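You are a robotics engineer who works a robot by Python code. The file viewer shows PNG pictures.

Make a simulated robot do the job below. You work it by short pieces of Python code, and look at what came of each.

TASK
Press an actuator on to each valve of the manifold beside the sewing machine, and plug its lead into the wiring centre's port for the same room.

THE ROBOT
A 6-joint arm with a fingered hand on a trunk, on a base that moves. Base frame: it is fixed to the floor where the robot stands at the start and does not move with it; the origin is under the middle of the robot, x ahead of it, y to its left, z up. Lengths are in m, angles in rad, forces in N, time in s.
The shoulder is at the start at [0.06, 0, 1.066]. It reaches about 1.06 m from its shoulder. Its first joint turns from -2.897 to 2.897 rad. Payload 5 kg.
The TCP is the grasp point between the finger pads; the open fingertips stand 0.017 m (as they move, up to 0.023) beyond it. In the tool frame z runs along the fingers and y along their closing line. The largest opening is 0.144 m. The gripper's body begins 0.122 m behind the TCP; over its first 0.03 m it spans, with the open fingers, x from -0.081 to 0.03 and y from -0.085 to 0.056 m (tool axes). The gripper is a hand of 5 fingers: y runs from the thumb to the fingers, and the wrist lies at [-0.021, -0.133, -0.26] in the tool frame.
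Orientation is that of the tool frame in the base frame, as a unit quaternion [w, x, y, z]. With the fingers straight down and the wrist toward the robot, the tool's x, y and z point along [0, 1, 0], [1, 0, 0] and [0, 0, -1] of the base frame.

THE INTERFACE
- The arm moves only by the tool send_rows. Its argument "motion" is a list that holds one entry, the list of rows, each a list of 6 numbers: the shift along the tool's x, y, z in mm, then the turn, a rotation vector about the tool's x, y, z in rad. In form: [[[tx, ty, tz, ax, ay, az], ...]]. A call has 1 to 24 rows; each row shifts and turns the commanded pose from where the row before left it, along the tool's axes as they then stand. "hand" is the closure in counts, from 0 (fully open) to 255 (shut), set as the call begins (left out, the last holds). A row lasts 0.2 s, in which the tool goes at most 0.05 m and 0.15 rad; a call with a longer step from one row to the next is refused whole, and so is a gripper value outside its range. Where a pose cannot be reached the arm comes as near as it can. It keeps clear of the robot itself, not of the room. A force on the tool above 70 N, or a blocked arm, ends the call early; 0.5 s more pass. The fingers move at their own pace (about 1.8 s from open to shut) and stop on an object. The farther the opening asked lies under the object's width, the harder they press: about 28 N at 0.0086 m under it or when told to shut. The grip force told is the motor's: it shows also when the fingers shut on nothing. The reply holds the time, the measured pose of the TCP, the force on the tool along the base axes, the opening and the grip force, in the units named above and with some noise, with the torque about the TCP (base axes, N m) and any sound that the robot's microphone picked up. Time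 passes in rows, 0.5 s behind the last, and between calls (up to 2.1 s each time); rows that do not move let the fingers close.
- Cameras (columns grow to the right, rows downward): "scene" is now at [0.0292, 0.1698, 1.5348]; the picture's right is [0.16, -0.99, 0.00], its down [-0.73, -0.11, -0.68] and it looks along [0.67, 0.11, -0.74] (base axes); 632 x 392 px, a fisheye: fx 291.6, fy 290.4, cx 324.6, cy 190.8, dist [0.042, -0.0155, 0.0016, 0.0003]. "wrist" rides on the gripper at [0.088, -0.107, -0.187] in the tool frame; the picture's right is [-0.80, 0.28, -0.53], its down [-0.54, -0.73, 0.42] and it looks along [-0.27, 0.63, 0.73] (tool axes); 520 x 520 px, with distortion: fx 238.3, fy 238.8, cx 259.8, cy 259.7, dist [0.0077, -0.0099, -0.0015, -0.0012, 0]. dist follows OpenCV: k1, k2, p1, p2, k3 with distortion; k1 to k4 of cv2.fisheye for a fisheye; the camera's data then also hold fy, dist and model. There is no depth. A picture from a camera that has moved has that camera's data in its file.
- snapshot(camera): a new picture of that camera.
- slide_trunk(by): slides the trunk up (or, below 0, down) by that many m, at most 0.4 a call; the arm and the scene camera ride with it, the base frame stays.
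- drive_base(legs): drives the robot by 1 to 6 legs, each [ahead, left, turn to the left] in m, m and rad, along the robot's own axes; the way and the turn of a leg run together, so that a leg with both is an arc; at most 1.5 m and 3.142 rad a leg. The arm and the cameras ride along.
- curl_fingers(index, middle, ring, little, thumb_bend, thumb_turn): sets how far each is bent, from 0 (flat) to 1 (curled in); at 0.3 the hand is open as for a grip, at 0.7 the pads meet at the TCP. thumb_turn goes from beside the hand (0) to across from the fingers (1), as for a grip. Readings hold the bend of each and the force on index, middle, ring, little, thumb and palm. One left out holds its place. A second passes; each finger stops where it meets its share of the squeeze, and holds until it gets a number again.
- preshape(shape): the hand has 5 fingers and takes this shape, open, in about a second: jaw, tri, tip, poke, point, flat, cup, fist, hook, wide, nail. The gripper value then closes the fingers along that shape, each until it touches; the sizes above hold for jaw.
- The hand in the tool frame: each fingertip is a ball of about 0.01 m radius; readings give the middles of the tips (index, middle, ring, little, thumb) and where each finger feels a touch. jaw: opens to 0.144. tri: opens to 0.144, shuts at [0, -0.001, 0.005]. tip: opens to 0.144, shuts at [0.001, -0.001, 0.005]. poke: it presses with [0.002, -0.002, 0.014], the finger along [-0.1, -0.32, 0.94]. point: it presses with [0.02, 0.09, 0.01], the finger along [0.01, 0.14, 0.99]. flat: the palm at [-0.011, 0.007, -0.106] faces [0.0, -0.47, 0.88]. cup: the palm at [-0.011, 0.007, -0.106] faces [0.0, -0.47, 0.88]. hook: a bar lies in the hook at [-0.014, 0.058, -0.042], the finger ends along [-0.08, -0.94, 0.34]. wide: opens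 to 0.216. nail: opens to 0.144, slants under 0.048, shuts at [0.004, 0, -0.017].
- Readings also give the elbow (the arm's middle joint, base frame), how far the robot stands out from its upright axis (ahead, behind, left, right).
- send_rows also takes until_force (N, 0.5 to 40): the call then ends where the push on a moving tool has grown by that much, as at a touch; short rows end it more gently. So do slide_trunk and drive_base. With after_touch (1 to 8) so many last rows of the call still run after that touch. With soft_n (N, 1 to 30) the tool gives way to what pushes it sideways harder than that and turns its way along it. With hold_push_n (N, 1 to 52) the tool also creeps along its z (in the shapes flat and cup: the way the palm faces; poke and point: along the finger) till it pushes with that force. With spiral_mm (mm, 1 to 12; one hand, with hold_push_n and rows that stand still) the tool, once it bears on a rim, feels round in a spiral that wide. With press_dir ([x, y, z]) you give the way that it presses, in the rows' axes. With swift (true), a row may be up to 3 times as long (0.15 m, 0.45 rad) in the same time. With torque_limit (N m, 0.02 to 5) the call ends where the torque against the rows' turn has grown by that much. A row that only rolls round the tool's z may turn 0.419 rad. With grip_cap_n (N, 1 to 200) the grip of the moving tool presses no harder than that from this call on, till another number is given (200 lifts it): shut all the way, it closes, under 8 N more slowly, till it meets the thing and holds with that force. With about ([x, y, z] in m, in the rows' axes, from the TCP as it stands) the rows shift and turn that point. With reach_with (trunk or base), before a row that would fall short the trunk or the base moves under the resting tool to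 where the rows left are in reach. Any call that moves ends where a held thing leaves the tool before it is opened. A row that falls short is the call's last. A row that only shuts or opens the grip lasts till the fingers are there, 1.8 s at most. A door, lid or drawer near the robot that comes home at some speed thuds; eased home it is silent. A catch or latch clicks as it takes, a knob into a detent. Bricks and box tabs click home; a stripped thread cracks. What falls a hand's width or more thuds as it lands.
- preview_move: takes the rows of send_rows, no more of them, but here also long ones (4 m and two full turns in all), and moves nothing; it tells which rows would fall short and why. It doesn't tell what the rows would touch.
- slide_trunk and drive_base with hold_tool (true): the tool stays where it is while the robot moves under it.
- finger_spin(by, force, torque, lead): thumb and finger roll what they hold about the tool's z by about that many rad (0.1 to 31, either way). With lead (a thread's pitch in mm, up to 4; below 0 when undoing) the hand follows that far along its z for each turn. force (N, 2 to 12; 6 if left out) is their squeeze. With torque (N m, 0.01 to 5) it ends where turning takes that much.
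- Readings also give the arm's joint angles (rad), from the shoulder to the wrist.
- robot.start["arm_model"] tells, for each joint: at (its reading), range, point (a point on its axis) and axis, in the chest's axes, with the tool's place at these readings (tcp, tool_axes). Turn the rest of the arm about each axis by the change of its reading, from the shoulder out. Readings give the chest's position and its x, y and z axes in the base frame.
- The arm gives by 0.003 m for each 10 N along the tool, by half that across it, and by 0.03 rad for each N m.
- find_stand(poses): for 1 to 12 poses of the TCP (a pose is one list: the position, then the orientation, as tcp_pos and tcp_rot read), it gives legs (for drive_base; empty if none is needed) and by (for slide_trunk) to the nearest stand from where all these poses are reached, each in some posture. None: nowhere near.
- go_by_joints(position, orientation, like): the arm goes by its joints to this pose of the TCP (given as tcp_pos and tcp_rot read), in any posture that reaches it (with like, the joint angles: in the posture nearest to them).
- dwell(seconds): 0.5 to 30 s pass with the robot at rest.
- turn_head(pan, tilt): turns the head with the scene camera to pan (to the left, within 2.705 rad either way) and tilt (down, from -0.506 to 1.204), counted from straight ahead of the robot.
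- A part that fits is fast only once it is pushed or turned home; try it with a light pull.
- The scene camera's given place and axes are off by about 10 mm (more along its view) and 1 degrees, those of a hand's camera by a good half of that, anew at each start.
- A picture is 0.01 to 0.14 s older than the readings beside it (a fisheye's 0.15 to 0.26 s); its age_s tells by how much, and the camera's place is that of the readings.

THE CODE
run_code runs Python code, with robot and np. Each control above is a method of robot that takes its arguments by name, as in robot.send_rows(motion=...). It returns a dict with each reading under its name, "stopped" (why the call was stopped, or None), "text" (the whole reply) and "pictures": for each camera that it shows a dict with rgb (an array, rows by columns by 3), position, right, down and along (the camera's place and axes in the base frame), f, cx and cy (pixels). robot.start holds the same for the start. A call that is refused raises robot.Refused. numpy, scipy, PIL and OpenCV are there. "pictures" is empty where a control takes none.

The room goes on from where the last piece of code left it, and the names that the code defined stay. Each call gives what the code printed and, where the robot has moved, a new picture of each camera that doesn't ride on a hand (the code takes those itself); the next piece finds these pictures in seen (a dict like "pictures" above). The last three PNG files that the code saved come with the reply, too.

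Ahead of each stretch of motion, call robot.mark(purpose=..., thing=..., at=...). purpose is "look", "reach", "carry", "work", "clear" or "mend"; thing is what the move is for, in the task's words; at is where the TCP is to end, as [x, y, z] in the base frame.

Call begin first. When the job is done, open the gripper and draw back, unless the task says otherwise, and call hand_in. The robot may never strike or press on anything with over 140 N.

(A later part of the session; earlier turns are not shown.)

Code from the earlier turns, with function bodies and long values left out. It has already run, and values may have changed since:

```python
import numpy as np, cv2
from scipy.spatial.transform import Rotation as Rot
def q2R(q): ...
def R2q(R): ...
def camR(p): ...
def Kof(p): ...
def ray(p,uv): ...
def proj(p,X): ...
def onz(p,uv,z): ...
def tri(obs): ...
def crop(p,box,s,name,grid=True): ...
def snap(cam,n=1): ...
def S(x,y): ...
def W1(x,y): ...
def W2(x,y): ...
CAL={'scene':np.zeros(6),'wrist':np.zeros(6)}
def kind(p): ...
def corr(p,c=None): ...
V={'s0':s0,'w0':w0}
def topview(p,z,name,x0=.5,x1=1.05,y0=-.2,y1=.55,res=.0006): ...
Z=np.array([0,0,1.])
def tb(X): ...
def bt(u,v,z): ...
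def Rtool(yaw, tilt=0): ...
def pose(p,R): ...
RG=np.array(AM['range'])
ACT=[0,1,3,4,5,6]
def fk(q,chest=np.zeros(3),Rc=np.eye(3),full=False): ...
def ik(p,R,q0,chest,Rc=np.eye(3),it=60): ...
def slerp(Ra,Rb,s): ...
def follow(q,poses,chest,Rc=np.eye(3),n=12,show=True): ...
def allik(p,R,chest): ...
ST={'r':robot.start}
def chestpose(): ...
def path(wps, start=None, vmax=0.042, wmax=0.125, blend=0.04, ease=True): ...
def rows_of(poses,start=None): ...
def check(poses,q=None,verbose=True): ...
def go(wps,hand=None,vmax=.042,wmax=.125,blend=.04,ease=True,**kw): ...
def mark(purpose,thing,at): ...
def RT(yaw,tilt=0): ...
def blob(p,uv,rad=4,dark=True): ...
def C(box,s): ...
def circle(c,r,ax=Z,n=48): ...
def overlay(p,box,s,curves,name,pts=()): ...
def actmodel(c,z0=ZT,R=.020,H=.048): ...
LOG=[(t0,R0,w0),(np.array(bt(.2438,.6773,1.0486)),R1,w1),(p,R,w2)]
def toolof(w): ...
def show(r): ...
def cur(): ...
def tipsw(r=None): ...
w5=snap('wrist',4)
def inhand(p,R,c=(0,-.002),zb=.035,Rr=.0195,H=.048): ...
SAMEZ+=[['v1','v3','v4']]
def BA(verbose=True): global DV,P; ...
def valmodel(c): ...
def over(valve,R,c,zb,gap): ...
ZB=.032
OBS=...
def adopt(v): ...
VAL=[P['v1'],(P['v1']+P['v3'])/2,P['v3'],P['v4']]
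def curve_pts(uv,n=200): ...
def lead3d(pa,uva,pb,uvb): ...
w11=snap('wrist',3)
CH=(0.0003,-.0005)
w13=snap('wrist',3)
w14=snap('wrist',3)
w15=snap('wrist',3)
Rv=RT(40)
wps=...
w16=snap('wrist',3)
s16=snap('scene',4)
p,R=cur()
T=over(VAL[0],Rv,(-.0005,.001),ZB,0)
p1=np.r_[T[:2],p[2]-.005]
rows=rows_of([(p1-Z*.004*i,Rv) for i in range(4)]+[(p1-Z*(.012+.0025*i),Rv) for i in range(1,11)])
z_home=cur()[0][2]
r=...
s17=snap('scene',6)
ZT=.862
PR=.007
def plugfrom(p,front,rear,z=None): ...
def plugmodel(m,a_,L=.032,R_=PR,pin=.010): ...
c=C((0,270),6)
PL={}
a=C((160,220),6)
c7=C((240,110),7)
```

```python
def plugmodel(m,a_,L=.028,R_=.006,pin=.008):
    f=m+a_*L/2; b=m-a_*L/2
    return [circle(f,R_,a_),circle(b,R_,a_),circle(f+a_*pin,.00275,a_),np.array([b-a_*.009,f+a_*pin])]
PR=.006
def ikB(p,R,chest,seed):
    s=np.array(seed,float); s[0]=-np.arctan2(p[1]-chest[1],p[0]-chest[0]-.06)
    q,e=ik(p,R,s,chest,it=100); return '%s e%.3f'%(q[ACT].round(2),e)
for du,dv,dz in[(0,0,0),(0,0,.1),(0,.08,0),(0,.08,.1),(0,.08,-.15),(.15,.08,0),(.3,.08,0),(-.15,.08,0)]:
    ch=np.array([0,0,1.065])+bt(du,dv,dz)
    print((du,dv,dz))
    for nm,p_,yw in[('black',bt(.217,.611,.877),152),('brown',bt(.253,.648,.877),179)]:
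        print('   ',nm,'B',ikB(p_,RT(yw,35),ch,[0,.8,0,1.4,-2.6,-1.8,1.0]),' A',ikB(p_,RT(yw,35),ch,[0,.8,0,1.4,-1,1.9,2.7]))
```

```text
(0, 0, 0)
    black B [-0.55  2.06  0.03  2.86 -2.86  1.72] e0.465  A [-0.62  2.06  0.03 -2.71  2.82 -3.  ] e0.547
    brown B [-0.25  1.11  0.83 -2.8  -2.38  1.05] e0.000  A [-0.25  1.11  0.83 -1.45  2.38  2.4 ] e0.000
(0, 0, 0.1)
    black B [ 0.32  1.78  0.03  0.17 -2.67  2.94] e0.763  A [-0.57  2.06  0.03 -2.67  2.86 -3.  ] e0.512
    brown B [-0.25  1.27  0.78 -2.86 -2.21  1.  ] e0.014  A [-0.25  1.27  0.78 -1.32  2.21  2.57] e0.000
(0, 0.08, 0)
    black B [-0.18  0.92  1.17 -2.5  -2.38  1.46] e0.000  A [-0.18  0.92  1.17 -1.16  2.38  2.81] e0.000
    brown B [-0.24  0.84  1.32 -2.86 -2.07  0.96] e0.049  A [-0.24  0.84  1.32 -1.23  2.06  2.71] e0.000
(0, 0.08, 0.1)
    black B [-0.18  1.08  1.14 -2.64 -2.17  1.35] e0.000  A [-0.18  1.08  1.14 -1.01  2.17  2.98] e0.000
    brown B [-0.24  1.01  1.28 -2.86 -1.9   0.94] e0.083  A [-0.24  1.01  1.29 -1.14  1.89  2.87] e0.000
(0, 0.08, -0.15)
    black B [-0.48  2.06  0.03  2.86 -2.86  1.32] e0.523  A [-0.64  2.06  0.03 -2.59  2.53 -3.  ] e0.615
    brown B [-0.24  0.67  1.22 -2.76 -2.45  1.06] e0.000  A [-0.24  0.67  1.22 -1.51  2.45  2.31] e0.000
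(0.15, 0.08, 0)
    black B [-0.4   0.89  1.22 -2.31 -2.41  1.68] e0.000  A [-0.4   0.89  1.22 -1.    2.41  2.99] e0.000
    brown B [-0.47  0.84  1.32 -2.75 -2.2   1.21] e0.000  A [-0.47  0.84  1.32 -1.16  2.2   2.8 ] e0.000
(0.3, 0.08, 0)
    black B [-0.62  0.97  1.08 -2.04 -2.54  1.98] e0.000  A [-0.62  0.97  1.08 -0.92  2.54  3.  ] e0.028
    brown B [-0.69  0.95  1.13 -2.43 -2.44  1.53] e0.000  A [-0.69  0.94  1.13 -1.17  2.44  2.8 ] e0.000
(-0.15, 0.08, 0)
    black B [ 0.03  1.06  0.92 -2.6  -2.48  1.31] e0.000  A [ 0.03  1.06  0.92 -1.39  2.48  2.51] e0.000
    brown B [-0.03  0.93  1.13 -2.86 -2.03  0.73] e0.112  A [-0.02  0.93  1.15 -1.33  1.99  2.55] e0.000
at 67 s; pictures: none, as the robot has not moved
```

```python
PINCH=np.array([.001,-.001,.005])
HANDPTS=np.array([[0,0,.015],[0,.09,.005],[0,-.09,.005],[.088,-.107,-.187],[-.07,.03,-.055],[-.082,0,-.1],[.03,.058,-.1],[-.021,-.133,-.26]])
chest,Rc=chestpose()
def tcp_for(pt,R): return pt-R@PINCH
Rb=RT(-28,-45); pre=tcp_for(bt(.217,.611,.872),Rb)+bt(-.02,.01,.07)
qn=np.array(ST['r']['joint angles'])
q1=follow(qn,[('up',cur()[0]+Z*.085,cur()[1]),('out',bt(-.17,.71,1.09),RT(30))],chest,Rc)
qpre,e=ik(pre,Rb,[0,.2,0,2.3,1.2,-.8,-1.0],chest,Rc); print(qpre.round(2),e)
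for s in np.linspace(0,1,9):
    p_,R_=fk(q1+(qpre-q1)*s,chest,Rc); H=tb(HANDPTS@R_.T+p_); print(round(s,2),tb(p_),'z',tb(R_[:,2]).round(2),'minz',H[:,2].min(),'maxv',H[:,1].max())
seq=[('pick',tcp_for(bt(.217,.611,.872),Rb),Rb),('lift',bt(.19,.63,.95),RT(-35,-35)),('mid',bt(.12,.72,1.02),RT(-60,10)),('hover',bt(.093,.815,.97),RT(-70,45)),('ins',bt(.093,.82,.935),RT(-70,45)),
 ('out',bt(.10,.72,1.05),RT(-50,40)),('mid',bt(-.1,.6,1.05),RT(10,38)),('greypick',bt(-.21,.515,.875),RT(58,38)),('lift',bt(-.17,.56,.97),RT(60,30)),('mid',bt(0,.68,1.03),RT(75,-15)),('ins',bt(.153,.82,.935),RT(90,-52)),
 ('out',bt(.17,.70,1.03),RT(70,-50)),('brownpick',bt(.253,.648,.875),RT(-1,-45)),('lift',bt(.24,.66,.95),RT(-10,-35)),('mid',bt(.22,.72,1.02),RT(-50,10)),('ins',bt(.213,.82,.935),RT(-70,45)),
 ('out',bt(.2,.72,1.05),RT(-50,40)),('bluepick',bt(-.183,.692,.875),RT(-12,38)),('lift',bt(-.15,.68,.97),RT(0,30)),('mid',bt(.05,.68,1.03),RT(50,-15)),('ins',bt(.272,.82,.935),RT(85,-52))]
q=follow(qpre,seq,chest,Rc)
```

```text
up         [-0.53  0.81  0.7   0.    1.26 -0.95] err 0.0002 jump 0.03 elb [-0.03  0.34  1.28] wr [-0.11  0.74  1.34]
out        [-0.53  0.31  1.45  0.05  0.91 -0.72] err 0.0002 jump 0.10 elb [-0.01  0.2   1.39] wr [-0.08  0.61  1.35]
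[-0.41  0.43  0.    1.82  2.27 -1.2  -1.78] 5.591576011310256e-05
0.0 [-0.17    0.7099  1.0899] z [-0. -0. -1.] minz 1.0749 maxv 0.7879
0.12 [-0.183   0.7569  1.0941] z [-0.08  0.18 -0.98] minz 1.0714 maxv 0.8337
0.25 [-0.1698  0.8025  1.1006] z [-0.1   0.35 -0.93] minz 1.0637 maxv 0.879
0.38 [-0.1282  0.8387  1.101 ] z [-0.02  0.48 -0.88] minz 1.055 maxv 0.9158
0.5 [-0.0626  0.8555  1.0885] z [ 0.13  0.53 -0.84] minz 1.0389 maxv 0.9343
0.62 [0.0163 0.8439 1.0608] z [ 0.32  0.46 -0.83] minz 1.0135 maxv 0.9251
0.75 [0.0942 0.7989 1.0216] z [ 0.49  0.28 -0.83] minz 0.9826 maxv 0.8822
0.88 [0.157  0.7223 0.9798] z [ 0.6  -0.01 -0.8 ] minz 0.9554 maxv 0.8054
1.0 [0.195  0.6232 0.9463] z [ 0.62 -0.33 -0.71] minz 0.9357 maxv 0.7175
pick       [-0.37  0.53  1.88  2.12 -1.11 -1.64] err 0.0001 jump 0.01 elb [0.01 0.27 1.35] wr [0.   0.57 1.08]
lift       [-0.37  0.41  1.76  2.42 -1.17 -1.78] err 0.0001 jump 0.02 elb [0.01 0.24 1.37] wr [0.01 0.6  1.18]
mid        [-0.31  0.3   1.65  2.73 -0.92 -1.45] err 0.0000 jump 0.04 elb [0.02 0.2  1.39] wr [0.04 0.6  1.27]
hover      [-0.31  0.43  1.83  1.55 -0.41 -0.05] err 0.0001 jump 0.21 elb [0.02 0.24 1.37] wr [0.04 0.58 1.14]
ins        [-0.31  0.5   1.83  1.39 -0.43  0.14] err 0.0001 jump 0.02 elb [0.02 0.26 1.36] wr [0.04 0.59 1.1 ]
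out        [-0.11  0.1   1.98  2.86 -0.18 -2.47] err 0.1922 jump 0.72 elb [0.04 0.13 1.41] wr [0.12 0.5  1.25]
mid        [-0.26 -0.08  1.53  2.86 -1.4  -2.88] err 0.5901 jump 0.26 elb [0.02 0.07 1.42] wr [0.05 0.47 1.51]
greypick   [-0.26  0.01  2.06  2.86 -0.63 -3.  ] err 0.6617 jump 0.45 elb [0.02 0.1  1.42] wr [0.05 0.48 1.26]
lift       [-0.27 -0.1   1.83  2.86 -0.97 -3.  ] err 0.5723 jump 0.03 elb [0.02 0.06 1.42] wr [0.05 0.47 1.39]
mid        [-0.54  0.03  2.14  2.86 -0.01 -3.  ] err 0.5534 jump 0.15 elb [0.01 0.11 1.42] wr [-0.06  0.46  1.22]
ins        [ 0.09  0.72  1.43  0.96  1.18 -3.  ] err 0.1271 jump 2.41 elb [0.13 0.3  1.31] wr [0.28 0.63 1.12]
out        [ 0.12  0.2   1.95  1.14  0.88 -3.  ] err 0.1248 jump 0.06 elb [0.07 0.15 1.41] wr [0.23 0.48 1.21]
brownpick  [-0.21  0.42  2.06  1.39 -0.63 -1.64] err 0.3055 jump 1.83 elb [0.04 0.24 1.37] wr [0.08 0.52 1.07]
lift       [-0.21  0.31  1.9   2.07 -0.62 -2.17] err 0.0000 jump 0.06 elb [0.04 0.2  1.39] wr [0.09 0.55 1.18]
mid        [-0.08  0.32  1.63  2.86 -0.7  -2.02] err 0.0141 jump 0.09 elb [0.06 0.2  1.39] wr [0.16 0.58 1.27]
ins        [-0.09  0.54  1.76  1.03 -0.25  0.26] err 0.0048 jump 0.39 elb [0.07 0.27 1.35] wr [0.16 0.59 1.1 ]
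out        [ 0.08  0.18  1.91 -2.12 -0.29  3.  ] err 0.0210 jump 1.00 elb [0.06 0.15 1.41] wr [0.22 0.49 1.24]
bluepick   [-0.46  0.45  2.04 -0.85 -0.39  1.71] err 0.0001 jump 0.17 elb [-0.    0.25  1.37] wr [-0.04  0.52  1.07]
lift       [-0.39  0.28  1.92 -1.92 -0.5   2.58] err 0.0000 jump 0.11 elb [0.01 0.19 1.4 ] wr [-0.    0.55  1.18]
mid        [-0.14  0.22  1.73 -2.23 -0.89  1.82] err 0.0000 jump 0.09 elb [0.04 0.17 1.4 ] wr [0.12 0.56 1.29]
ins        [ 0.24  0.84  1.22 -1.57 -1.28  0.47] err 0.0000 jump 0.16 elb [0.18 0.3  1.27] wr [0.39 0.62 1.11]
at 67 s; pictures: none, as the robot has not moved
```

```python
from scipy.ndimage import uniform_filter1d
def posik(p,q,chest,Rc):
    q=q.copy()
    for k in range(40):
        pp,RR,pts,axs=fk(q,chest,Rc,True); e=p-pp
        if np.linalg.norm(e)<5e-5: break
        J=np.array([np.cross(axs[i],pp-pts[i]) for i in(0,1,3)]).T
        dq=J.T@np.linalg.solve(J@J.T+1e-5*np.eye(3),e); q[[0,1,3]]+=dq*min(1,.2/np.abs(dq).max())
    return q
def jplan(keys,start=None,q0=None,vmax=.04,wmax=.125,jmax=.2,blend=.05,verbose=True):
    # keys: list of (p, R or None, seed or None); wrist joints run evenly between keys with R
    chest,Rc=chestpose(); p0,R0_=start if start is not None else cur()
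    q0=np.array(ST['r']['joint angles']) if q0 is None else q0
    q0,e=ik(p0,R0_,q0,chest,Rc)
    pts=[p0]+[k[0] for k in keys]; L=np.r_[0,np.cumsum([max(np.linalg.norm(b-a),1e-3) for a,b in zip(pts[:-1],pts[1:])])]
    ks=[0];kq=[q0]
    for i,k in enumerate(keys):
        if k[1] is not None:
            s=kq[-1].copy()
            if len(k)>2 and k[2] is not None: s[4:]=k[2]; s=posik(k[0],s,chest,Rc)
            qq,e=ik(k[0],k[1],s,chest,Rc,it=150); ks.append(L[i+1]);kq.append(qq)
            if verbose or e>1e-3: print('  key',i,qq[ACT].round(2),'e%.4f'%e)
    S_=np.linspace(0,L[-1],int(L[-1]/.002)+2)
    A=np.c_[np.array([np.interp(S_,L,np.array(pts)[:,j]) for j in range(3)]).T,np.array([np.interp(S_,ks,np.array(kq)[:,j]) for j in(4,5,6)]).T]
    k=max(1,int(blend/.002)); A=uniform_filter1d(np.r_[np.repeat(A[:1],k,0),A,np.repeat(A[-1:],k,0)],k,axis=0,mode='nearest')
    Q=[];q=q0.copy();Rs=[]
    for a_ in A:
        q[4:]=a_[3:]; q=posik(a_[:3],q,chest,Rc); Q.append(q.copy()); Rs.append(fk(q,chest,Rc)[1])
    Q=np.array(Q); RR=Rot.from_matrix(Rs)
    ds=np.max([np.linalg.norm(np.diff(A[:,:3],axis=0),axis=1)/vmax,(RR[:-1].inv()*RR[1:]).magnitude()/wmax,np.abs(np.diff(Q,axis=0)).max(1)/jmax],0)
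    C_=np.r_[0,np.cumsum(ds+1e-9)];n=1
    while True:
        w=np.minimum(1,np.minimum((np.arange(n)+1)/2.5,(n-np.arange(n))/2.5))
        if w.sum()>=C_[-1]: break
        n+=1
    qs=[np.array([np.interp(s,C_,Q[:,j]) for j in range(7)]) for s in np.cumsum(w)/w.sum()*C_[-1]]
    poses=[fk(q,chest,Rc) for q in qs]; poses[-1]=(keys[-1][0],keys[-1][1])
    bad=((Q<RG[:,0]+.03)|(Q>RG[:,1]-.03))[:,ACT].any()
    if verbose: print('  rows',n,'limit hit' if bad else 'limits ok','qmin',Q[:,ACT].min(0).round(2),'qmax',Q[:,ACT].max(0).round(2))
    return poses,qs
def report(poses,qs,every=2):
    for i,((p_,R_),q) in enumerate(zip(poses,qs)):
        if i%every==0 or i==len(poses)-1:
            H=tb(HANDPTS@R_.T+p_); print('   ',i,tb(p_).round(3),'x',tb(R_[:,0]).round(2),'z',tb(R_[:,2]).round(2),'minz %.3f maxv %.3f'%(H[:,2].min(),H[:,1].max()),q[4:].round(2))
def run(poses,hand=None,**kw):
    rows=rows_of(poses)
    if hand is not None: kw['hand']=int(hand)
    for i in range(0,len(rows),24):
        r=show(robot.send_rows(motion=[rows[i:i+24]],**kw))
        if r['stopped']: break
    p,R=cur(); print('   err mm',((p-poses[-1][0])*1000).round(1),'rad',Rot.from_matrix(R@poses[-1][1].T).as_rotvec().round(3))
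    return r
out=(bt(-.17,.72,1.085),RT(32))
poses,qs=jplan([(bt(-.02,.66,1.07),None),(bt(.14,.635,1.0),None),(pre,Rb,[2.2,-1.2,-1.7])],start=out,q0=q1); report(poses,qs)
pv=robot.preview_move(motion=[rows_of([(cur()[0]+Z*.085,cur()[1]),out]+poses)]) if len(poses)<=22 else None
print(pv and pv['text'])
```

```text
key 2 [-0.41  0.43  1.82  2.27 -1.2  -1.78] e0.0000
  rows 16 limits ok qmin [-0.52 -0.11  1.41  0.08 -1.2  -1.78] qmax [-0.36  0.43  2.25  2.27  0.93 -0.78]
    0 [-0.158  0.715  1.084] x [-0.86 -0.52  0.  ] z [-0.02  0.03 -1.  ] minz 1.069 maxv 0.792 [ 0.15  0.86 -0.82]
    2 [-0.099  0.692  1.078] x [-0.91 -0.41 -0.02] z [-0.06  0.2  -0.98] minz 1.054 maxv 0.773 [ 0.48  0.53 -0.97]
    4 [-0.038  0.667  1.072] x [-0.97 -0.23 -0.1 ] z [ 0.01  0.36 -0.93] minz 1.036 maxv 0.750 [ 0.83  0.2  -1.13]
    6 [0.023 0.653 1.051] x [-0.98 -0.02 -0.21] z [ 0.19  0.4  -0.9 ] minz 1.012 maxv 0.738 [ 1.18 -0.14 -1.28]
    8 [0.078 0.645 1.027] x [-0.92  0.17 -0.34] z [ 0.38  0.31 -0.87] minz 0.991 maxv 0.730 [ 1.5  -0.46 -1.43]
    10 [0.126 0.637 1.006] x [-0.83  0.29 -0.48] z [ 0.53  0.14 -0.84] minz 0.977 maxv 0.723 [ 1.78 -0.73 -1.56]
    12 [0.162 0.63  0.979] x [-0.73  0.34 -0.6 ] z [ 0.61 -0.08 -0.79] minz 0.961 maxv 0.714 [ 2.02 -0.96 -1.67]
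    14 [0.189 0.624 0.952] x [-0.64  0.34 -0.69] z [ 0.63 -0.29 -0.72] minz 0.941 maxv 0.715 [ 2.23 -1.16 -1.76]
    15 [0.195 0.623 0.946] x [-0.62  0.33 -0.71] z [ 0.62 -0.33 -0.71] minz 0.936 maxv 0.718 [ 2.27 -1.2  -1.78]
would fall short: row 9, 10, 11, 12, 13, 14, 15, 16, 17, 18 (row 9: the arm can't take that pose from this posture; short by 0.032 m and 0.122 rad; another posture of the arm reaches the last pose; with reach_with the robot looks for a place from which the rows are in reach)
fingertips at the last pose, as now bent (base frame): [[0.676, 0.029, 0.937], [0.675, 0.011, 0.955], [0.652, 0.068, 1.04], [0.65, 0.061, 1.057], [0.627, 0.029, 0.946]]
at 67 s; pictures: scene
```

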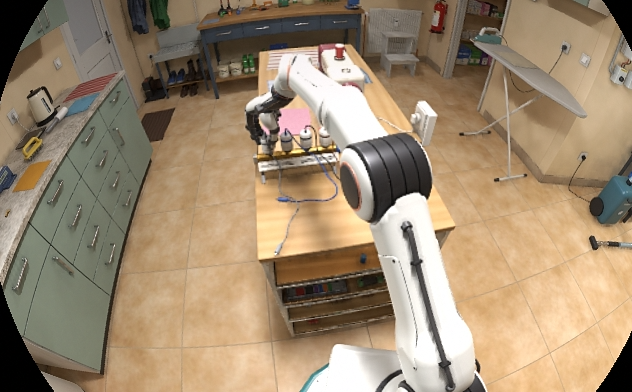

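```python
poses,qs=jplan([(bt(-.02,.66,1.07),None),(bt(.14,.635,1.0),None),(pre,Rb,[-1.5,1.2,.9])],start=out,q0=q1); report(poses,qs,3)
pick=(tcp_for(bt(.217,.611,.872),Rb),Rb)
for yw in(-25,-35,-45):
    Ri=RT(yw,45)
    p2,q2=jplan([(pick[0]+bt(-.005,0,.07),None),(bt(.13,.70,1.02),None),(bt(.10,.80,1.0),None),(tcp_for(bt(.093,.823,.96),Ri),Ri,[1.4,.7,-1.3])],start=pick,q0=qs[-1]); report(p2,q2,4)
print(robot.preview_move(motion=[rows_of([(cur()[0]+Z*.085,cur()[1]),out]+poses[2::3]+[pick]+p2[2::3]+[p2[-1]])])['text'])
```

```text
key 2 [-0.41  0.43  1.82 -1.53  1.2   0.7 ] e0.0000
  rows 13 limits ok qmin [-0.52  0.21  1.41 -1.53  0.93 -0.78] qmax [-0.41  0.43  1.82  0.08  1.2   0.7 ]
    0 [-0.156  0.714  1.084] x [-0.87 -0.5  -0.01] z [ 0.03 -0.02 -1.  ] minz 1.069 maxv 0.792 [ 0.02  0.94 -0.73]
    3 [-0.062  0.677  1.074] x [-0.96 -0.25 -0.15] z [ 0.19 -0.12 -0.98] minz 1.055 maxv 0.763 [-0.37  1.   -0.37]
    6 [0.034 0.652 1.046] x [-0.94  0.02 -0.35] z [ 0.34 -0.21 -0.92] minz 1.024 maxv 0.738 [-0.78  1.07  0.01]
    9 [0.133 0.636 1.002] x [-0.78  0.25 -0.57] z [ 0.5  -0.29 -0.82] minz 0.988 maxv 0.726 [-1.21  1.15  0.4 ]
    12 [0.195 0.623 0.946] x [-0.62  0.33 -0.71] z [ 0.62 -0.33 -0.71] minz 0.936 maxv 0.718 [-1.53  1.2   0.7 ]
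  key 3 [ 0.    0.61  1.57  1.23  0.63 -0.91] e0.0000
  rows 17 limits ok qmin [-0.37  0.32  1.54 -1.62  0.63 -0.91] qmax [0.01 0.61 1.88 1.23 1.11 0.9 ]
    0 [0.214 0.613 0.885] x [-0.64  0.35 -0.68] z [ 0.59 -0.34 -0.73] minz 0.874 maxv 0.709 [-1.55  1.1   0.86]
    4 [0.198 0.626 0.957] x [-0.81  0.49 -0.33] z [ 0.18 -0.32 -0.93] minz 0.938 maxv 0.720 [-0.9   0.99  0.44]
    8 [0.145 0.684 1.006] x [-0.88  0.45  0.14] z [-0.22 -0.11 -0.97] minz 0.984 maxv 0.763 [-0.17  0.87 -0.02]
    12 [0.11  0.767 1.007] x [-0.78  0.33  0.53] z [-0.52  0.12 -0.84] minz 0.994 maxv 0.852 [ 0.61  0.74 -0.52]
    16 [0.097 0.822 0.963] x [-0.64  0.3   0.71] z [-0.64  0.3  -0.71] minz 0.952 maxv 0.905 [ 1.23  0.63 -0.91]
  key 3 [-0.05  0.54  1.69  1.48  0.42 -0.92] e0.0000
  rows 18 limits ok qmin [-0.37  0.28  1.68 -1.62  0.42 -0.92] qmax [-0.    0.54  1.88  1.48  1.11  0.9 ]
    0 [0.214 0.613 0.884] x [-0.64  0.35 -0.68] z [ 0.59 -0.34 -0.73] minz 0.873 maxv 0.709 [-1.55  1.1   0.86]
    4 [0.202 0.622 0.953] x [-0.8   0.51 -0.31] z [ 0.18 -0.3  -0.94] minz 0.934 maxv 0.714 [-0.9   0.95  0.47]
    8 [0.152 0.676 1.   ] x [-0.86  0.48  0.17] z [-0.23 -0.07 -0.97] minz 0.980 maxv 0.755 [-0.13  0.78  0.03]
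    12 [0.115 0.75  1.01 ] x [-0.75  0.4   0.53] z [-0.5   0.19 -0.85] minz 0.997 maxv 0.832 [ 0.66  0.6  -0.44]
    16 [0.098 0.817 0.971] x [-0.6  0.4  0.7] z [-0.58  0.39 -0.72] minz 0.960 maxv 0.894 [ 1.41  0.43 -0.88]
    17 [0.097 0.821 0.963] x [-0.58  0.41  0.71] z [-0.58  0.41 -0.71] minz 0.952 maxv 0.897 [ 1.48  0.42 -0.92]
  key 3 [-0.11  0.48  1.77  1.95  0.21 -1.14] e0.0000
  rows 21 limits ok qmin [-0.37  0.24  1.73 -1.62  0.21 -1.14] qmax [0.01 0.53 1.88 1.95 1.11 0.9 ]
    0 [0.214 0.613 0.883] x [-0.64  0.35 -0.68] z [ 0.59 -0.34 -0.73] minz 0.872 maxv 0.709 [-1.56  1.1   0.86]
    4 [0.207 0.617 0.943] x [-0.8   0.5  -0.33] z [ 0.19 -0.31 -0.93] minz 0.925 maxv 0.710 [-0.93  0.94  0.5 ]
    8 [0.168 0.659 0.985] x [-0.85  0.51  0.13] z [-0.2  -0.08 -0.98] minz 0.965 maxv 0.736 [-0.19  0.75  0.08]
    12 [0.127 0.711 1.016] x [-0.76  0.44  0.49] z [-0.45  0.2  -0.87] minz 1.003 maxv 0.791 [ 0.57  0.56 -0.36]
    16 [0.105 0.782 1.003] x [-0.62  0.42  0.66] z [-0.52  0.41 -0.75] minz 0.992 maxv 0.857 [ 1.34  0.36 -0.79]
    20 [0.097 0.821 0.963] x [-0.5   0.5   0.71] z [-0.5   0.5  -0.71] minz 0.952 maxv 0.887 [ 1.95  0.21 -1.14]
every row is in reach
fingertips at the last pose, as now bent (base frame): [[0.832, 0.187, 0.972], [0.826, 0.17, 0.954], [0.761, 0.106, 1.006], [0.753, 0.091, 0.999], [0.785, 0.199, 0.964]]
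at 67 s; pictures: scene
```

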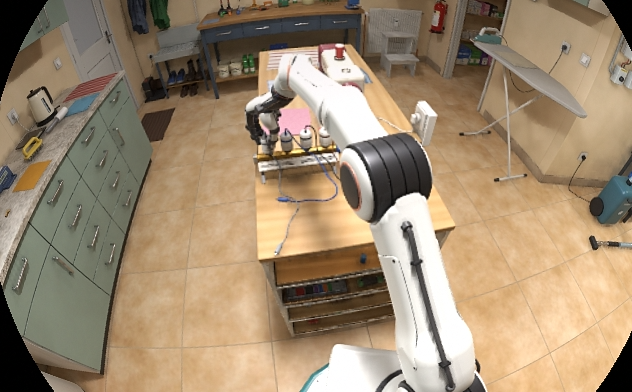

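```python
p,R=cur()
mark('clear','actuator with the grey lead',out[0])
r=show(robot.send_rows(motion=[[[0]*6]],hand=155))
r=go([(p+Z*.085,R),(out[0]-Z*.003,out[1])],blend=.03)
mark('reach','plug of the black lead',pick[0])
r=show(robot.preshape(shape='tip')); print(r['fingertips'],r['bend'])
poses,qs=jplan([(bt(-.02,.66,1.07),None),(bt(.14,.635,1.0),None),(pre,Rb,[-1.5,1.2,.9])])
r=run(poses,hand=210); print(r['fingertips'],r['bend'])
w20=snap('wrist',4); s20=snap('scene',4)
overlay(w20,(0,0,520,520),2,plugmodel(*PL['black'])+plugmodel(*PL['brown']),'w.png',[P[n] for n in SAMEZ[0]]+list(tipsw())); crop(s20,(240,100,470,270),5,'a.png')
```

```text
t 68.7 stopped: None | tb [-0.2132  0.8254  0.9964] F [-0.5, -0.8, -0.1] T [0.01, 0.02, 0.04] w 0.0575 gf 0.0 [0.1, 0.1, 0.1, 0.0, 0.0, 0.0] q [-0.53  0.8   0.    0.94  0.13  1.01 -0.96]
   > mean force: [-0.53, -0.1, -0.18]
t 70.5 stopped: None | tb [-0.1684  0.7221  1.0845] F [0.1, 0.3, -0.4] T [0.01, 0.02, 0.01] w 0.0574 gf 0.1 [0.0, 0.0, 0.0, 0.0, 0.0, 0.0] q [-0.52  0.36  0.    1.4   0.07  0.93 -0.78]
   err mm [ 2.6 -0.8  2.5] rad [-0.001  0.001 -0.002]
t 71.4 stopped: None | tb [-0.1697  0.722   1.0851] F [-0.1, -0.5, 0.1] T [0.01, 0.03, 0.02] w 0.1309 gf 0.2 [0.0, 0.1, 0.0, 0.1, 0.0, 0.0] q [-0.52  0.36  0.    1.39  0.07  0.93 -0.78]
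[[0.0002, 0.0815, 0.0041], [-0.0129, -0.0052, -0.0612], [-0.0355, -0.0099, -0.0792], [-0.05, -0.0118, -0.0876], [0.0015, -0.082, 0.0027]] [0.31, 0.91, 0.95, 0.96, 0.33, 0.97]
  key 2 [-0.41  0.43  1.81 -1.53  1.21  0.7 ] e0.0000
  rows 13 limits ok qmin [-0.52  0.22  1.39 -1.53  0.94 -0.78] qmax [-0.41  0.43  1.81  0.07  1.21  0.7 ]
t 74.7 stopped: None | tb [0.194 0.624 0.948] F [0.0, 0.0, 0.0] T [0.0, 0.02, 0.01] w 0.0234 gf 0.1 [0.0, 0.0, 0.0, 0.0, 0.0, 0.1] q [-0.41  0.43  0.    1.81 -1.53  1.2   0.7 ]
   err mm [0.4 1.2 1.8] rad [ 0.007 -0.003 -0.001]
[[0.0001, 0.0221, 0.0065], [-0.0134, -0.0056, -0.0672], [-0.0355, -0.0099, -0.0792], [-0.052, -0.0112, -0.0884], [-0.0001, -0.0239, 0.0047]] [0.63, 0.93, 0.95, 0.96, 0.63, 1.0]
at 75 s; pictures: scene, w.png, a.png
```

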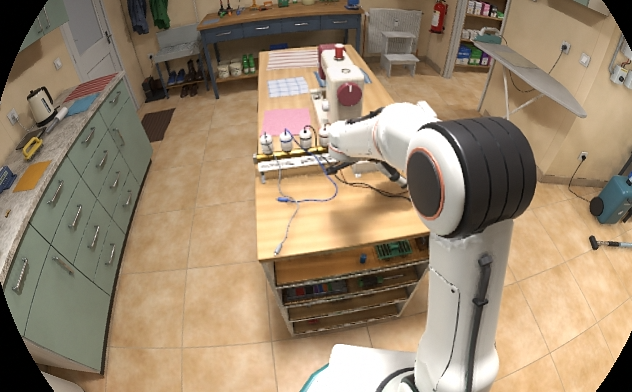

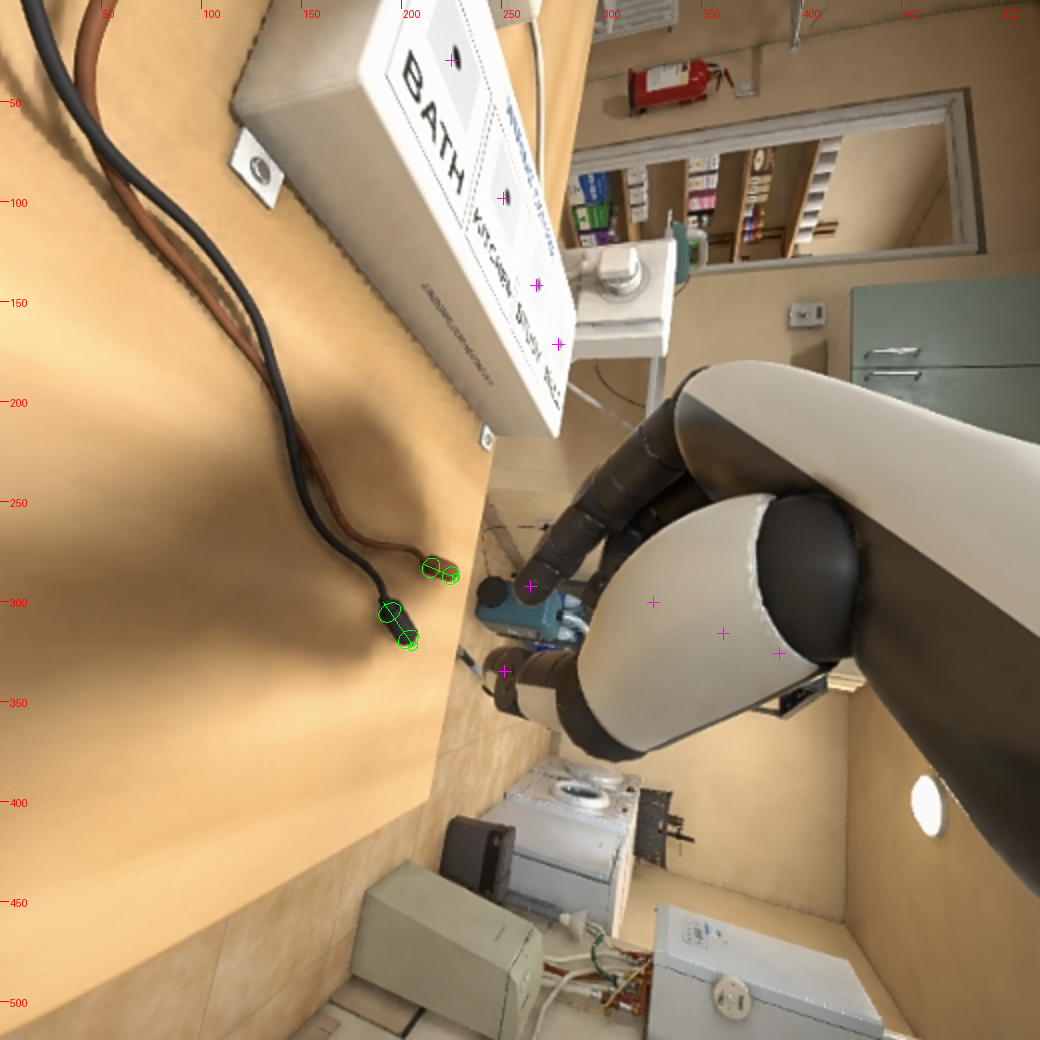

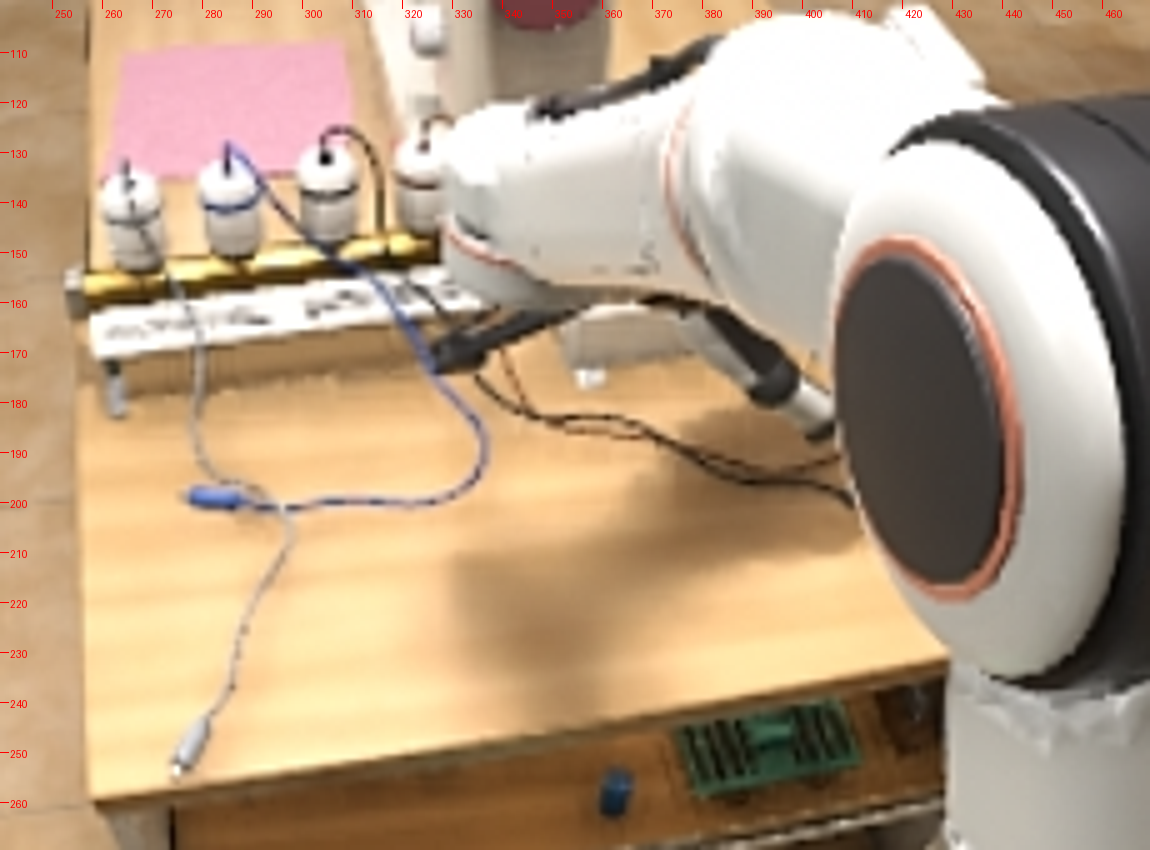

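```python
def addports(v,rad=5,sg=.35,names=None,maxd=4):
    for n in names or SAMEZ[0]:
        uv=proj(corr(V[v]),P[n])
        if uv.min()>12 and uv.max()<507:
            b_=blob(V[v],uv,rad); print(v,n,(b_-uv).round(1))
            if np.abs(b_-uv).max()<maxd: OBS.append((n,v,tuple(b_),sg))
V['w13']=w13;V['w14']=w14;V['w20']=w20;V['w11']=w11
addports('w13',5,names=SAMEZ[0][1:]);addports('w14',7,names=SAMEZ[0][1:]);addports('w20',9,names=SAMEZ[0][:2]);addports('w20',5,.6,names=SAMEZ[0][2:3]);addports('w11',6,names=SAMEZ[0][:2])
e=C((80,220),5.5)
OBS+=[('v1','w13',e(209,261),.6),('tab','w13',(283.3,431),.7),('tabR','w13',(382.3,461),.8),('tabR','w14',(194.5,178.3),.7),('tab','w20',(129.7,84.5),.7),('tabR','w20',(243.3,218.3),.8),('blackTop','w11',C((160,260),6)(478,382),.7),('boxFR','w14',(212,150),1.2)]
BA()
overlay(w20,(170,265,280,365),9,plugmodel(*PL['black'])+plugmodel(*PL['brown']),'w.png',list(tipsw()))
```

```text
w13 pKIT [-0.6  0.1]
w13 pSTUDY [-0.6  0. ]
w13 pHALL [-0.6 -0.1]
w14 pKIT [1.  0.4]
w14 pSTUDY [0.8 0.4]
w14 pHALL [0.8 0.4]
w20 pBATH [ 2.6 -1.4]
w20 pKIT [ 1.9 -0.8]
w20 pSTUDY [ 1.2 -0.5]
w11 pBATH [-0.6  0.7]
w11 pKIT [-0.5  0.6]
cost 17.0 341
{'scene': array([ 0.0002, -0.0058, -0.0062,  0.0013, -0.0168, -0.0017]), 'wrist': array([-0.0032,  0.0034,  0.0075,  0.0028,  0.0042, -0.0024])} [0.0044 0.0032 0.0022 0.0038 0.0051 0.0031 0.0008 0.0008 0.0011 0.0025
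 0.0021 0.0017]
blackRear [0.2023 0.6175 0.8607] [3.8 1.6 6.3]
blackTip [0.2405 0.6156 0.8676] [1.1 1.2 2.2]
blackTop [-0.2218  0.5774  0.9124] [1.1 1.  1.6]
blueTop [0.2567 0.7121 0.9124] [1.1 1.1 1.5]
boxBL [0.0584 0.8732 0.9144] [2.1 1.5 2. ]
boxBR [0.3062 0.8729 0.9145] [2.3 1.5 2. ]
boxFL [0.0589 0.765  0.9144] [1.6 1.3 2. ]
boxFR [0.306  0.7662 0.9144] [1.7 1.4 2. ]
brownTip [0.2814 0.6506 0.8676] [1.5 1.4 2.2]
brownTop [-0.1765  0.6499  0.9123] [1.1 0.9 1.5]
cornerL [-0.2686  0.4942  0.8602] [1.3 1.4 2.1]
greyTop [0.2307 0.5316 0.9124] [1.  1.1 1.5]
pBATH [0.0925 0.8232 0.917 ] [1.1 0.8 1.2]
pHALL [0.2718 0.8232 0.9171] [1.1 1.  1.2]
pKIT [0.1523 0.8232 0.917 ] [1.  0.8 1.2]
pSTUDY [0.2122 0.8232 0.917 ] [1.  0.9 1.2]
pink [-0.0559  1.0244  0.8643] [5.6 4.6 5.6]
sewTopFL [-0.0131  0.9607  0.9051] [6.  4.7 6.1]
stripFR [0.0123 0.7821 0.9159] [1.6 1.  2.2]
tab [0.0724 0.7564 0.865 ] [1.  0.8 1.4]
tabR [0.2916 0.7567 0.8649] [1.2 1.1 1.4]
tablecorner [0.3156 0.4968 0.8602] [1.1 1.4 2. ]
v1 [-0.2122  0.8281  0.9699] [1.4 1.2 1.9]
v3 [-0.0873  0.8288  0.9698] [1.6 1.  1.9]
v4 [-0.0256  0.827   0.9699] [1.6 0.9 1.9]
{'s0': array([ 0. , -0.1, -0. ,  0. , -0.4, -0. ]), 'w0': array([ 0.1,  0.1, -0.1, -0.2, -0. ,  0.3]), 'w1': array([ 0.1, -0.2, -0.2,  0. ,  0.1,  0.4]), 'w2': array([ 0.5, -0.3,  0.2,  1. ,  0.3, -0.2]), 'w3': array([-0.6,  0.4, -0.3, -0.1, -0.5, -0.3]), 'w4': array([ 0.2, -0.2,  0.3,  0. ,  0.2,  0.1]), 'w5': array([-0.1, -0.5,  0.3,  0.5,  0. ,  0.6]), 'w8': array([ 1.2,  0.6,  0.2, -0.6,  0.4,  0.4]), 'w13': array([ 0. ,  0. , -0.3, -0. ,  0.5, -0.2]), 'w14': array([-0.3, -0.2, -0.2,  0.3, -0.7,  0.2]), 'w20': array([-0.8,  0.7,  0.3, -0.7,  0. , -0.9]), 'w11': array([-0.1, -0.5, -0.1,  0.5,  0.2, -0.7])}
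[('w0', 'fix', array([0.1, 1.3]))]
at 75 s; pictures: w.png
```

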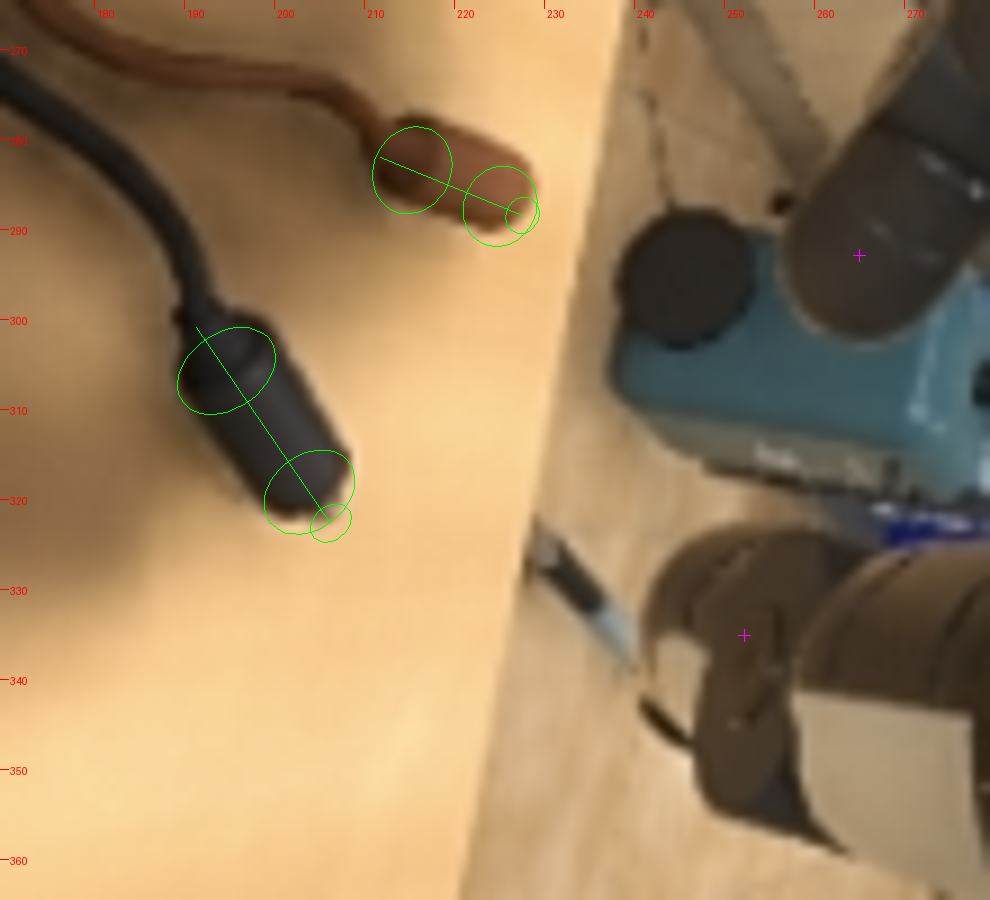

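```python
def vq(v): return corr(V[v],CAL[kind(V[v])]+DV[v])
a=C((160,220),6)
for nm,f14,r14,f20,r20 in[('black',a(217,324),a(80,295),(203.3,317.3),(194.8,304.3)),('brown',a(293,120),a(178,138),(224.3,285.7),(215.2,282))]:
    f,e1=tri([(vq('w14'),f14),(vq('w20'),f20)]); r_,e2=tri([(vq('w14'),r14),(vq('w20'),r20)])
    a_=f-r_; print(nm,tb(f),tb(r_),e1,e2,np.linalg.norm(a_)); a_[2]=0; a_/=np.linalg.norm(a_); PL[nm]=((f+r_)/2,a_); t=tb(a_); print(tb(PL[nm][0]),np.degrees(np.arctan2(-t[1],-t[0])))
```

```text
black [0.2299 0.6057 0.8672] [0.2042 0.6185 0.8689] [array([-0. ,  0.1]), array([ 0.1, -0.1])] [array([-0. ,  0.1]), array([ 0.1, -0.1])] 0.028793983976424135
[0.217  0.6121 0.868 ] 153.60918526122452
brown [0.2682 0.6491 0.8664] [0.2378 0.6487 0.8686] [array([0. , 0.3]), array([ 0.2, -0.2])] [array([0. , 0.1]), array([ 0.1, -0.1])] 0.03045842725438226
[0.253  0.6489 0.8675] -179.2837684388336
at 75 s; pictures: none, as the robot has not moved
```

```python
adopt('w20'); PINCH=np.array([0,-.001,.0055])
m,a_=PL['black']; Rb=RT(-26.4,-45); g=m-a_*.001; g[2]=.8715
G=tcp_for(g,Rb)
r=go([(G+Z*.035,Rb),(G+Z*.007,Rb)],vmax=.025,blend=.02)
w21=snap('wrist',3)
overlay(w21,(200,260,300,370),9,plugmodel(*PL['black'])+plugmodel(*PL['brown']),'w.png',list(tipsw()))
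print(tb(tipsw()[[0,4]]),tb(g),tb(LOG[-1][0]))
```

```text
t 75.9 stopped: None | tb [0.2149 0.6137 0.884 ] F [0.5, -0.3, -0.6] T [-0.03, -0.03, 0.03] w 0.0234 gf 0.1 [0.0, 0.1, 0.1, 0.0, 0.0, 0.0] q [-0.38  0.51  0.    1.89 -1.63  1.1   0.89]
   err mm [-0.7 -2.2  1.6] rad [-0.01   0.002 -0.   ]
[[0.2289 0.6315 0.8793]
 [0.2074 0.5908 0.8808]] [0.2161 0.6126 0.8715] [0.2131 0.6128 0.8821]
at 76 s; pictures: scene, w.png
```

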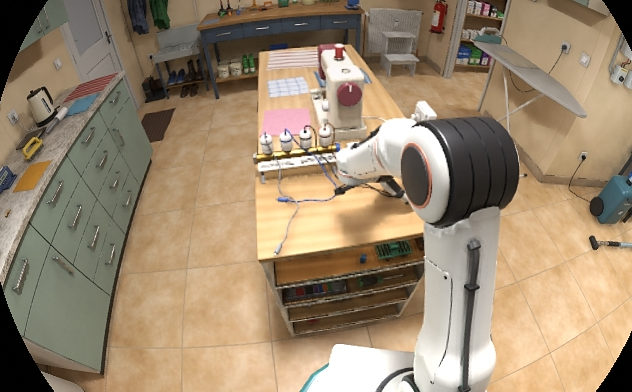

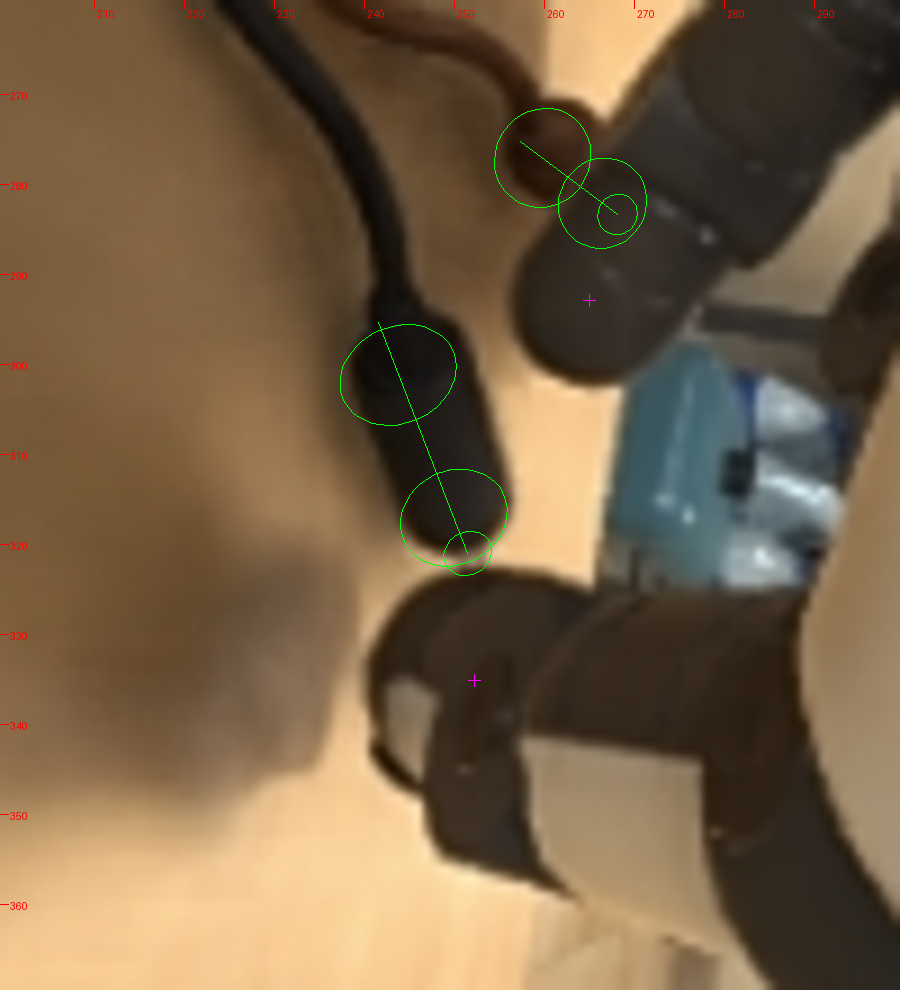

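```python
p,R=cur(); p1=p+bt(-.0012,.002,-.003)
r=show(robot.send_rows(motion=[rows_of([(p1-Z*.0015*i,Rb) for i in range(9)])],until_force=2.5)); print(tb(tipsw()[[0,4]]))
w22=snap('wrist',3)
overlay(w22,(200,260,300,370),9,plugmodel(*PL['black'])+plugmodel(*PL['brown']),'w.png',list(tipsw()))
```

```text
t 77.6 stopped: stopped in row 6: the force on the tool changed by as much as was asked; the commanded pose now lies on the row's line, as far along as the tool got | tb [0.2135 0.6156 0.8777] F [0.8, -0.4, 0.8] T [-0.02, -0.04, 0.02] w 0.0247 gf 0.1 [0.4, 0.0, 0.1, 0.0, 0.2, 0.0] q [-0.38  0.52  0.    1.88 -1.63  1.09  0.91]
   > touch: [[0.0038, 0.0247, 0.0182], -, -, -, [0.0046, -0.0273, 0.0183]]
   > stopped in row 6: the force on the tool changed by as much as was asked; the commanded pose now lies on the row's line, as far along as the tool got
[[0.2273 0.6334 0.8731]
 [0.2059 0.5927 0.8744]]
at 78 s; pictures: scene, w.png
```

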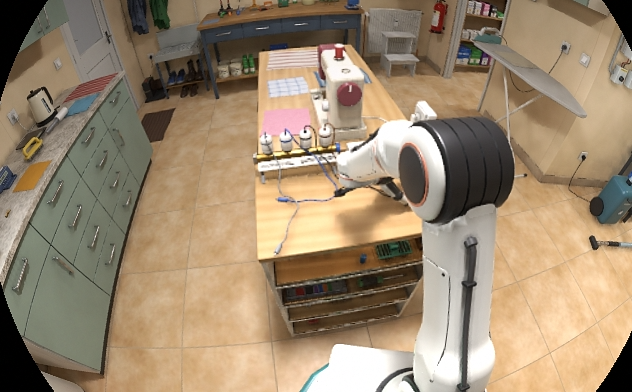

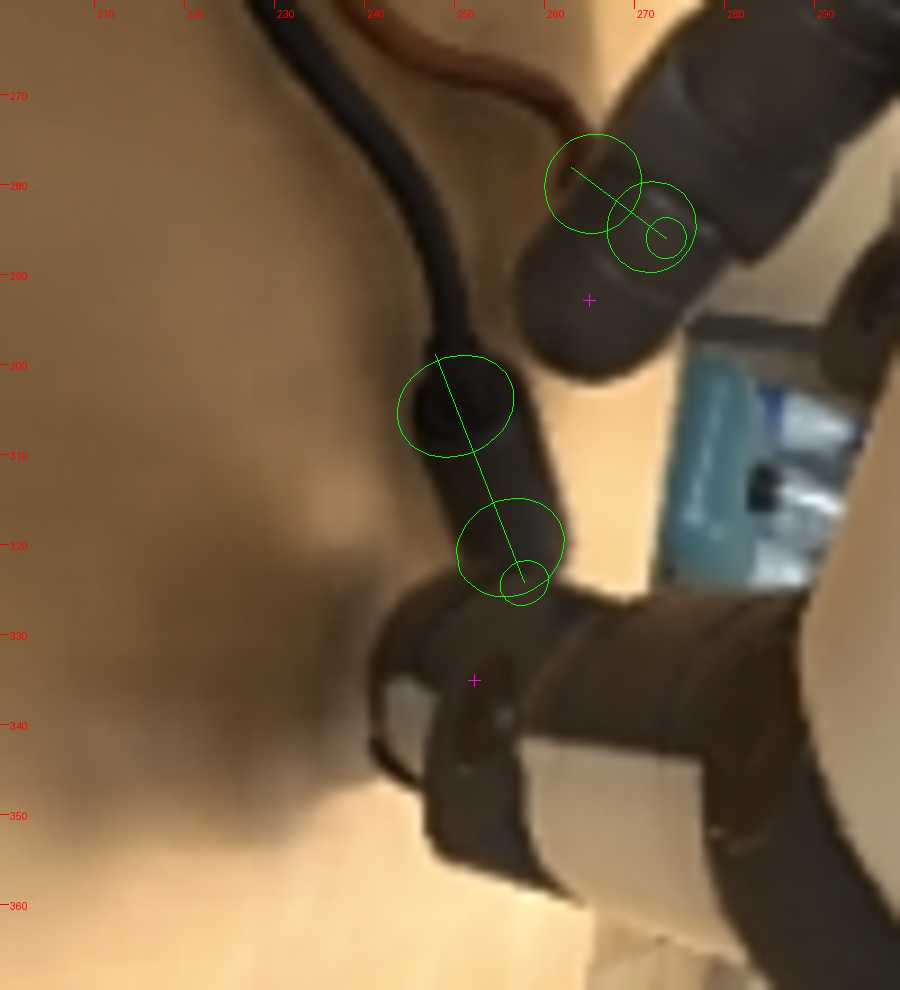

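```python
p,R=cur()
r=show(robot.send_rows(motion=[rows_of([(p-Z*.0005,R)])+[[0]*6]*6],hand=255,grip_cap_n=20)); print(r['fingertips'],r['bend'],tb(tipsw()[[0,4]]))
w23=snap('wrist',3)
overlay(w23,(200,260,300,370),9,plugmodel(*PL['black']),'w.png',list(tipsw()))
```

```text
t 79.5 stopped: None | tb [0.2125 0.6173 0.8812] F [0.8, -0.1, 11.2] T [-0.03, 0.06, -0.02] w 0.0072 gf 8.5 [13.9, 0.0, 0.0, 0.1, 0.0, 0.1] q [-0.38  0.52  0.    1.88 -1.63  1.09  0.9 ]
   > mean force: [1.04, -0.47, 5.78]
   > touch: [[0.0039, -0.0005, 0.005], -, -, -, -]
[[0.0027, 0.004, 0.0021], [-0.0113, -0.0053, -0.0788], [-0.0344, -0.0098, -0.09], [-0.0508, -0.0096, -0.0978], [-0.0043, -0.0074, 0.0009]] [0.71, 0.99, 1.0, 1.0, 0.68, 1.0] [[0.2139 0.6211 0.8778]
 [0.2125 0.6091 0.8836]]
at 79 s; pictures: scene, w.png
```

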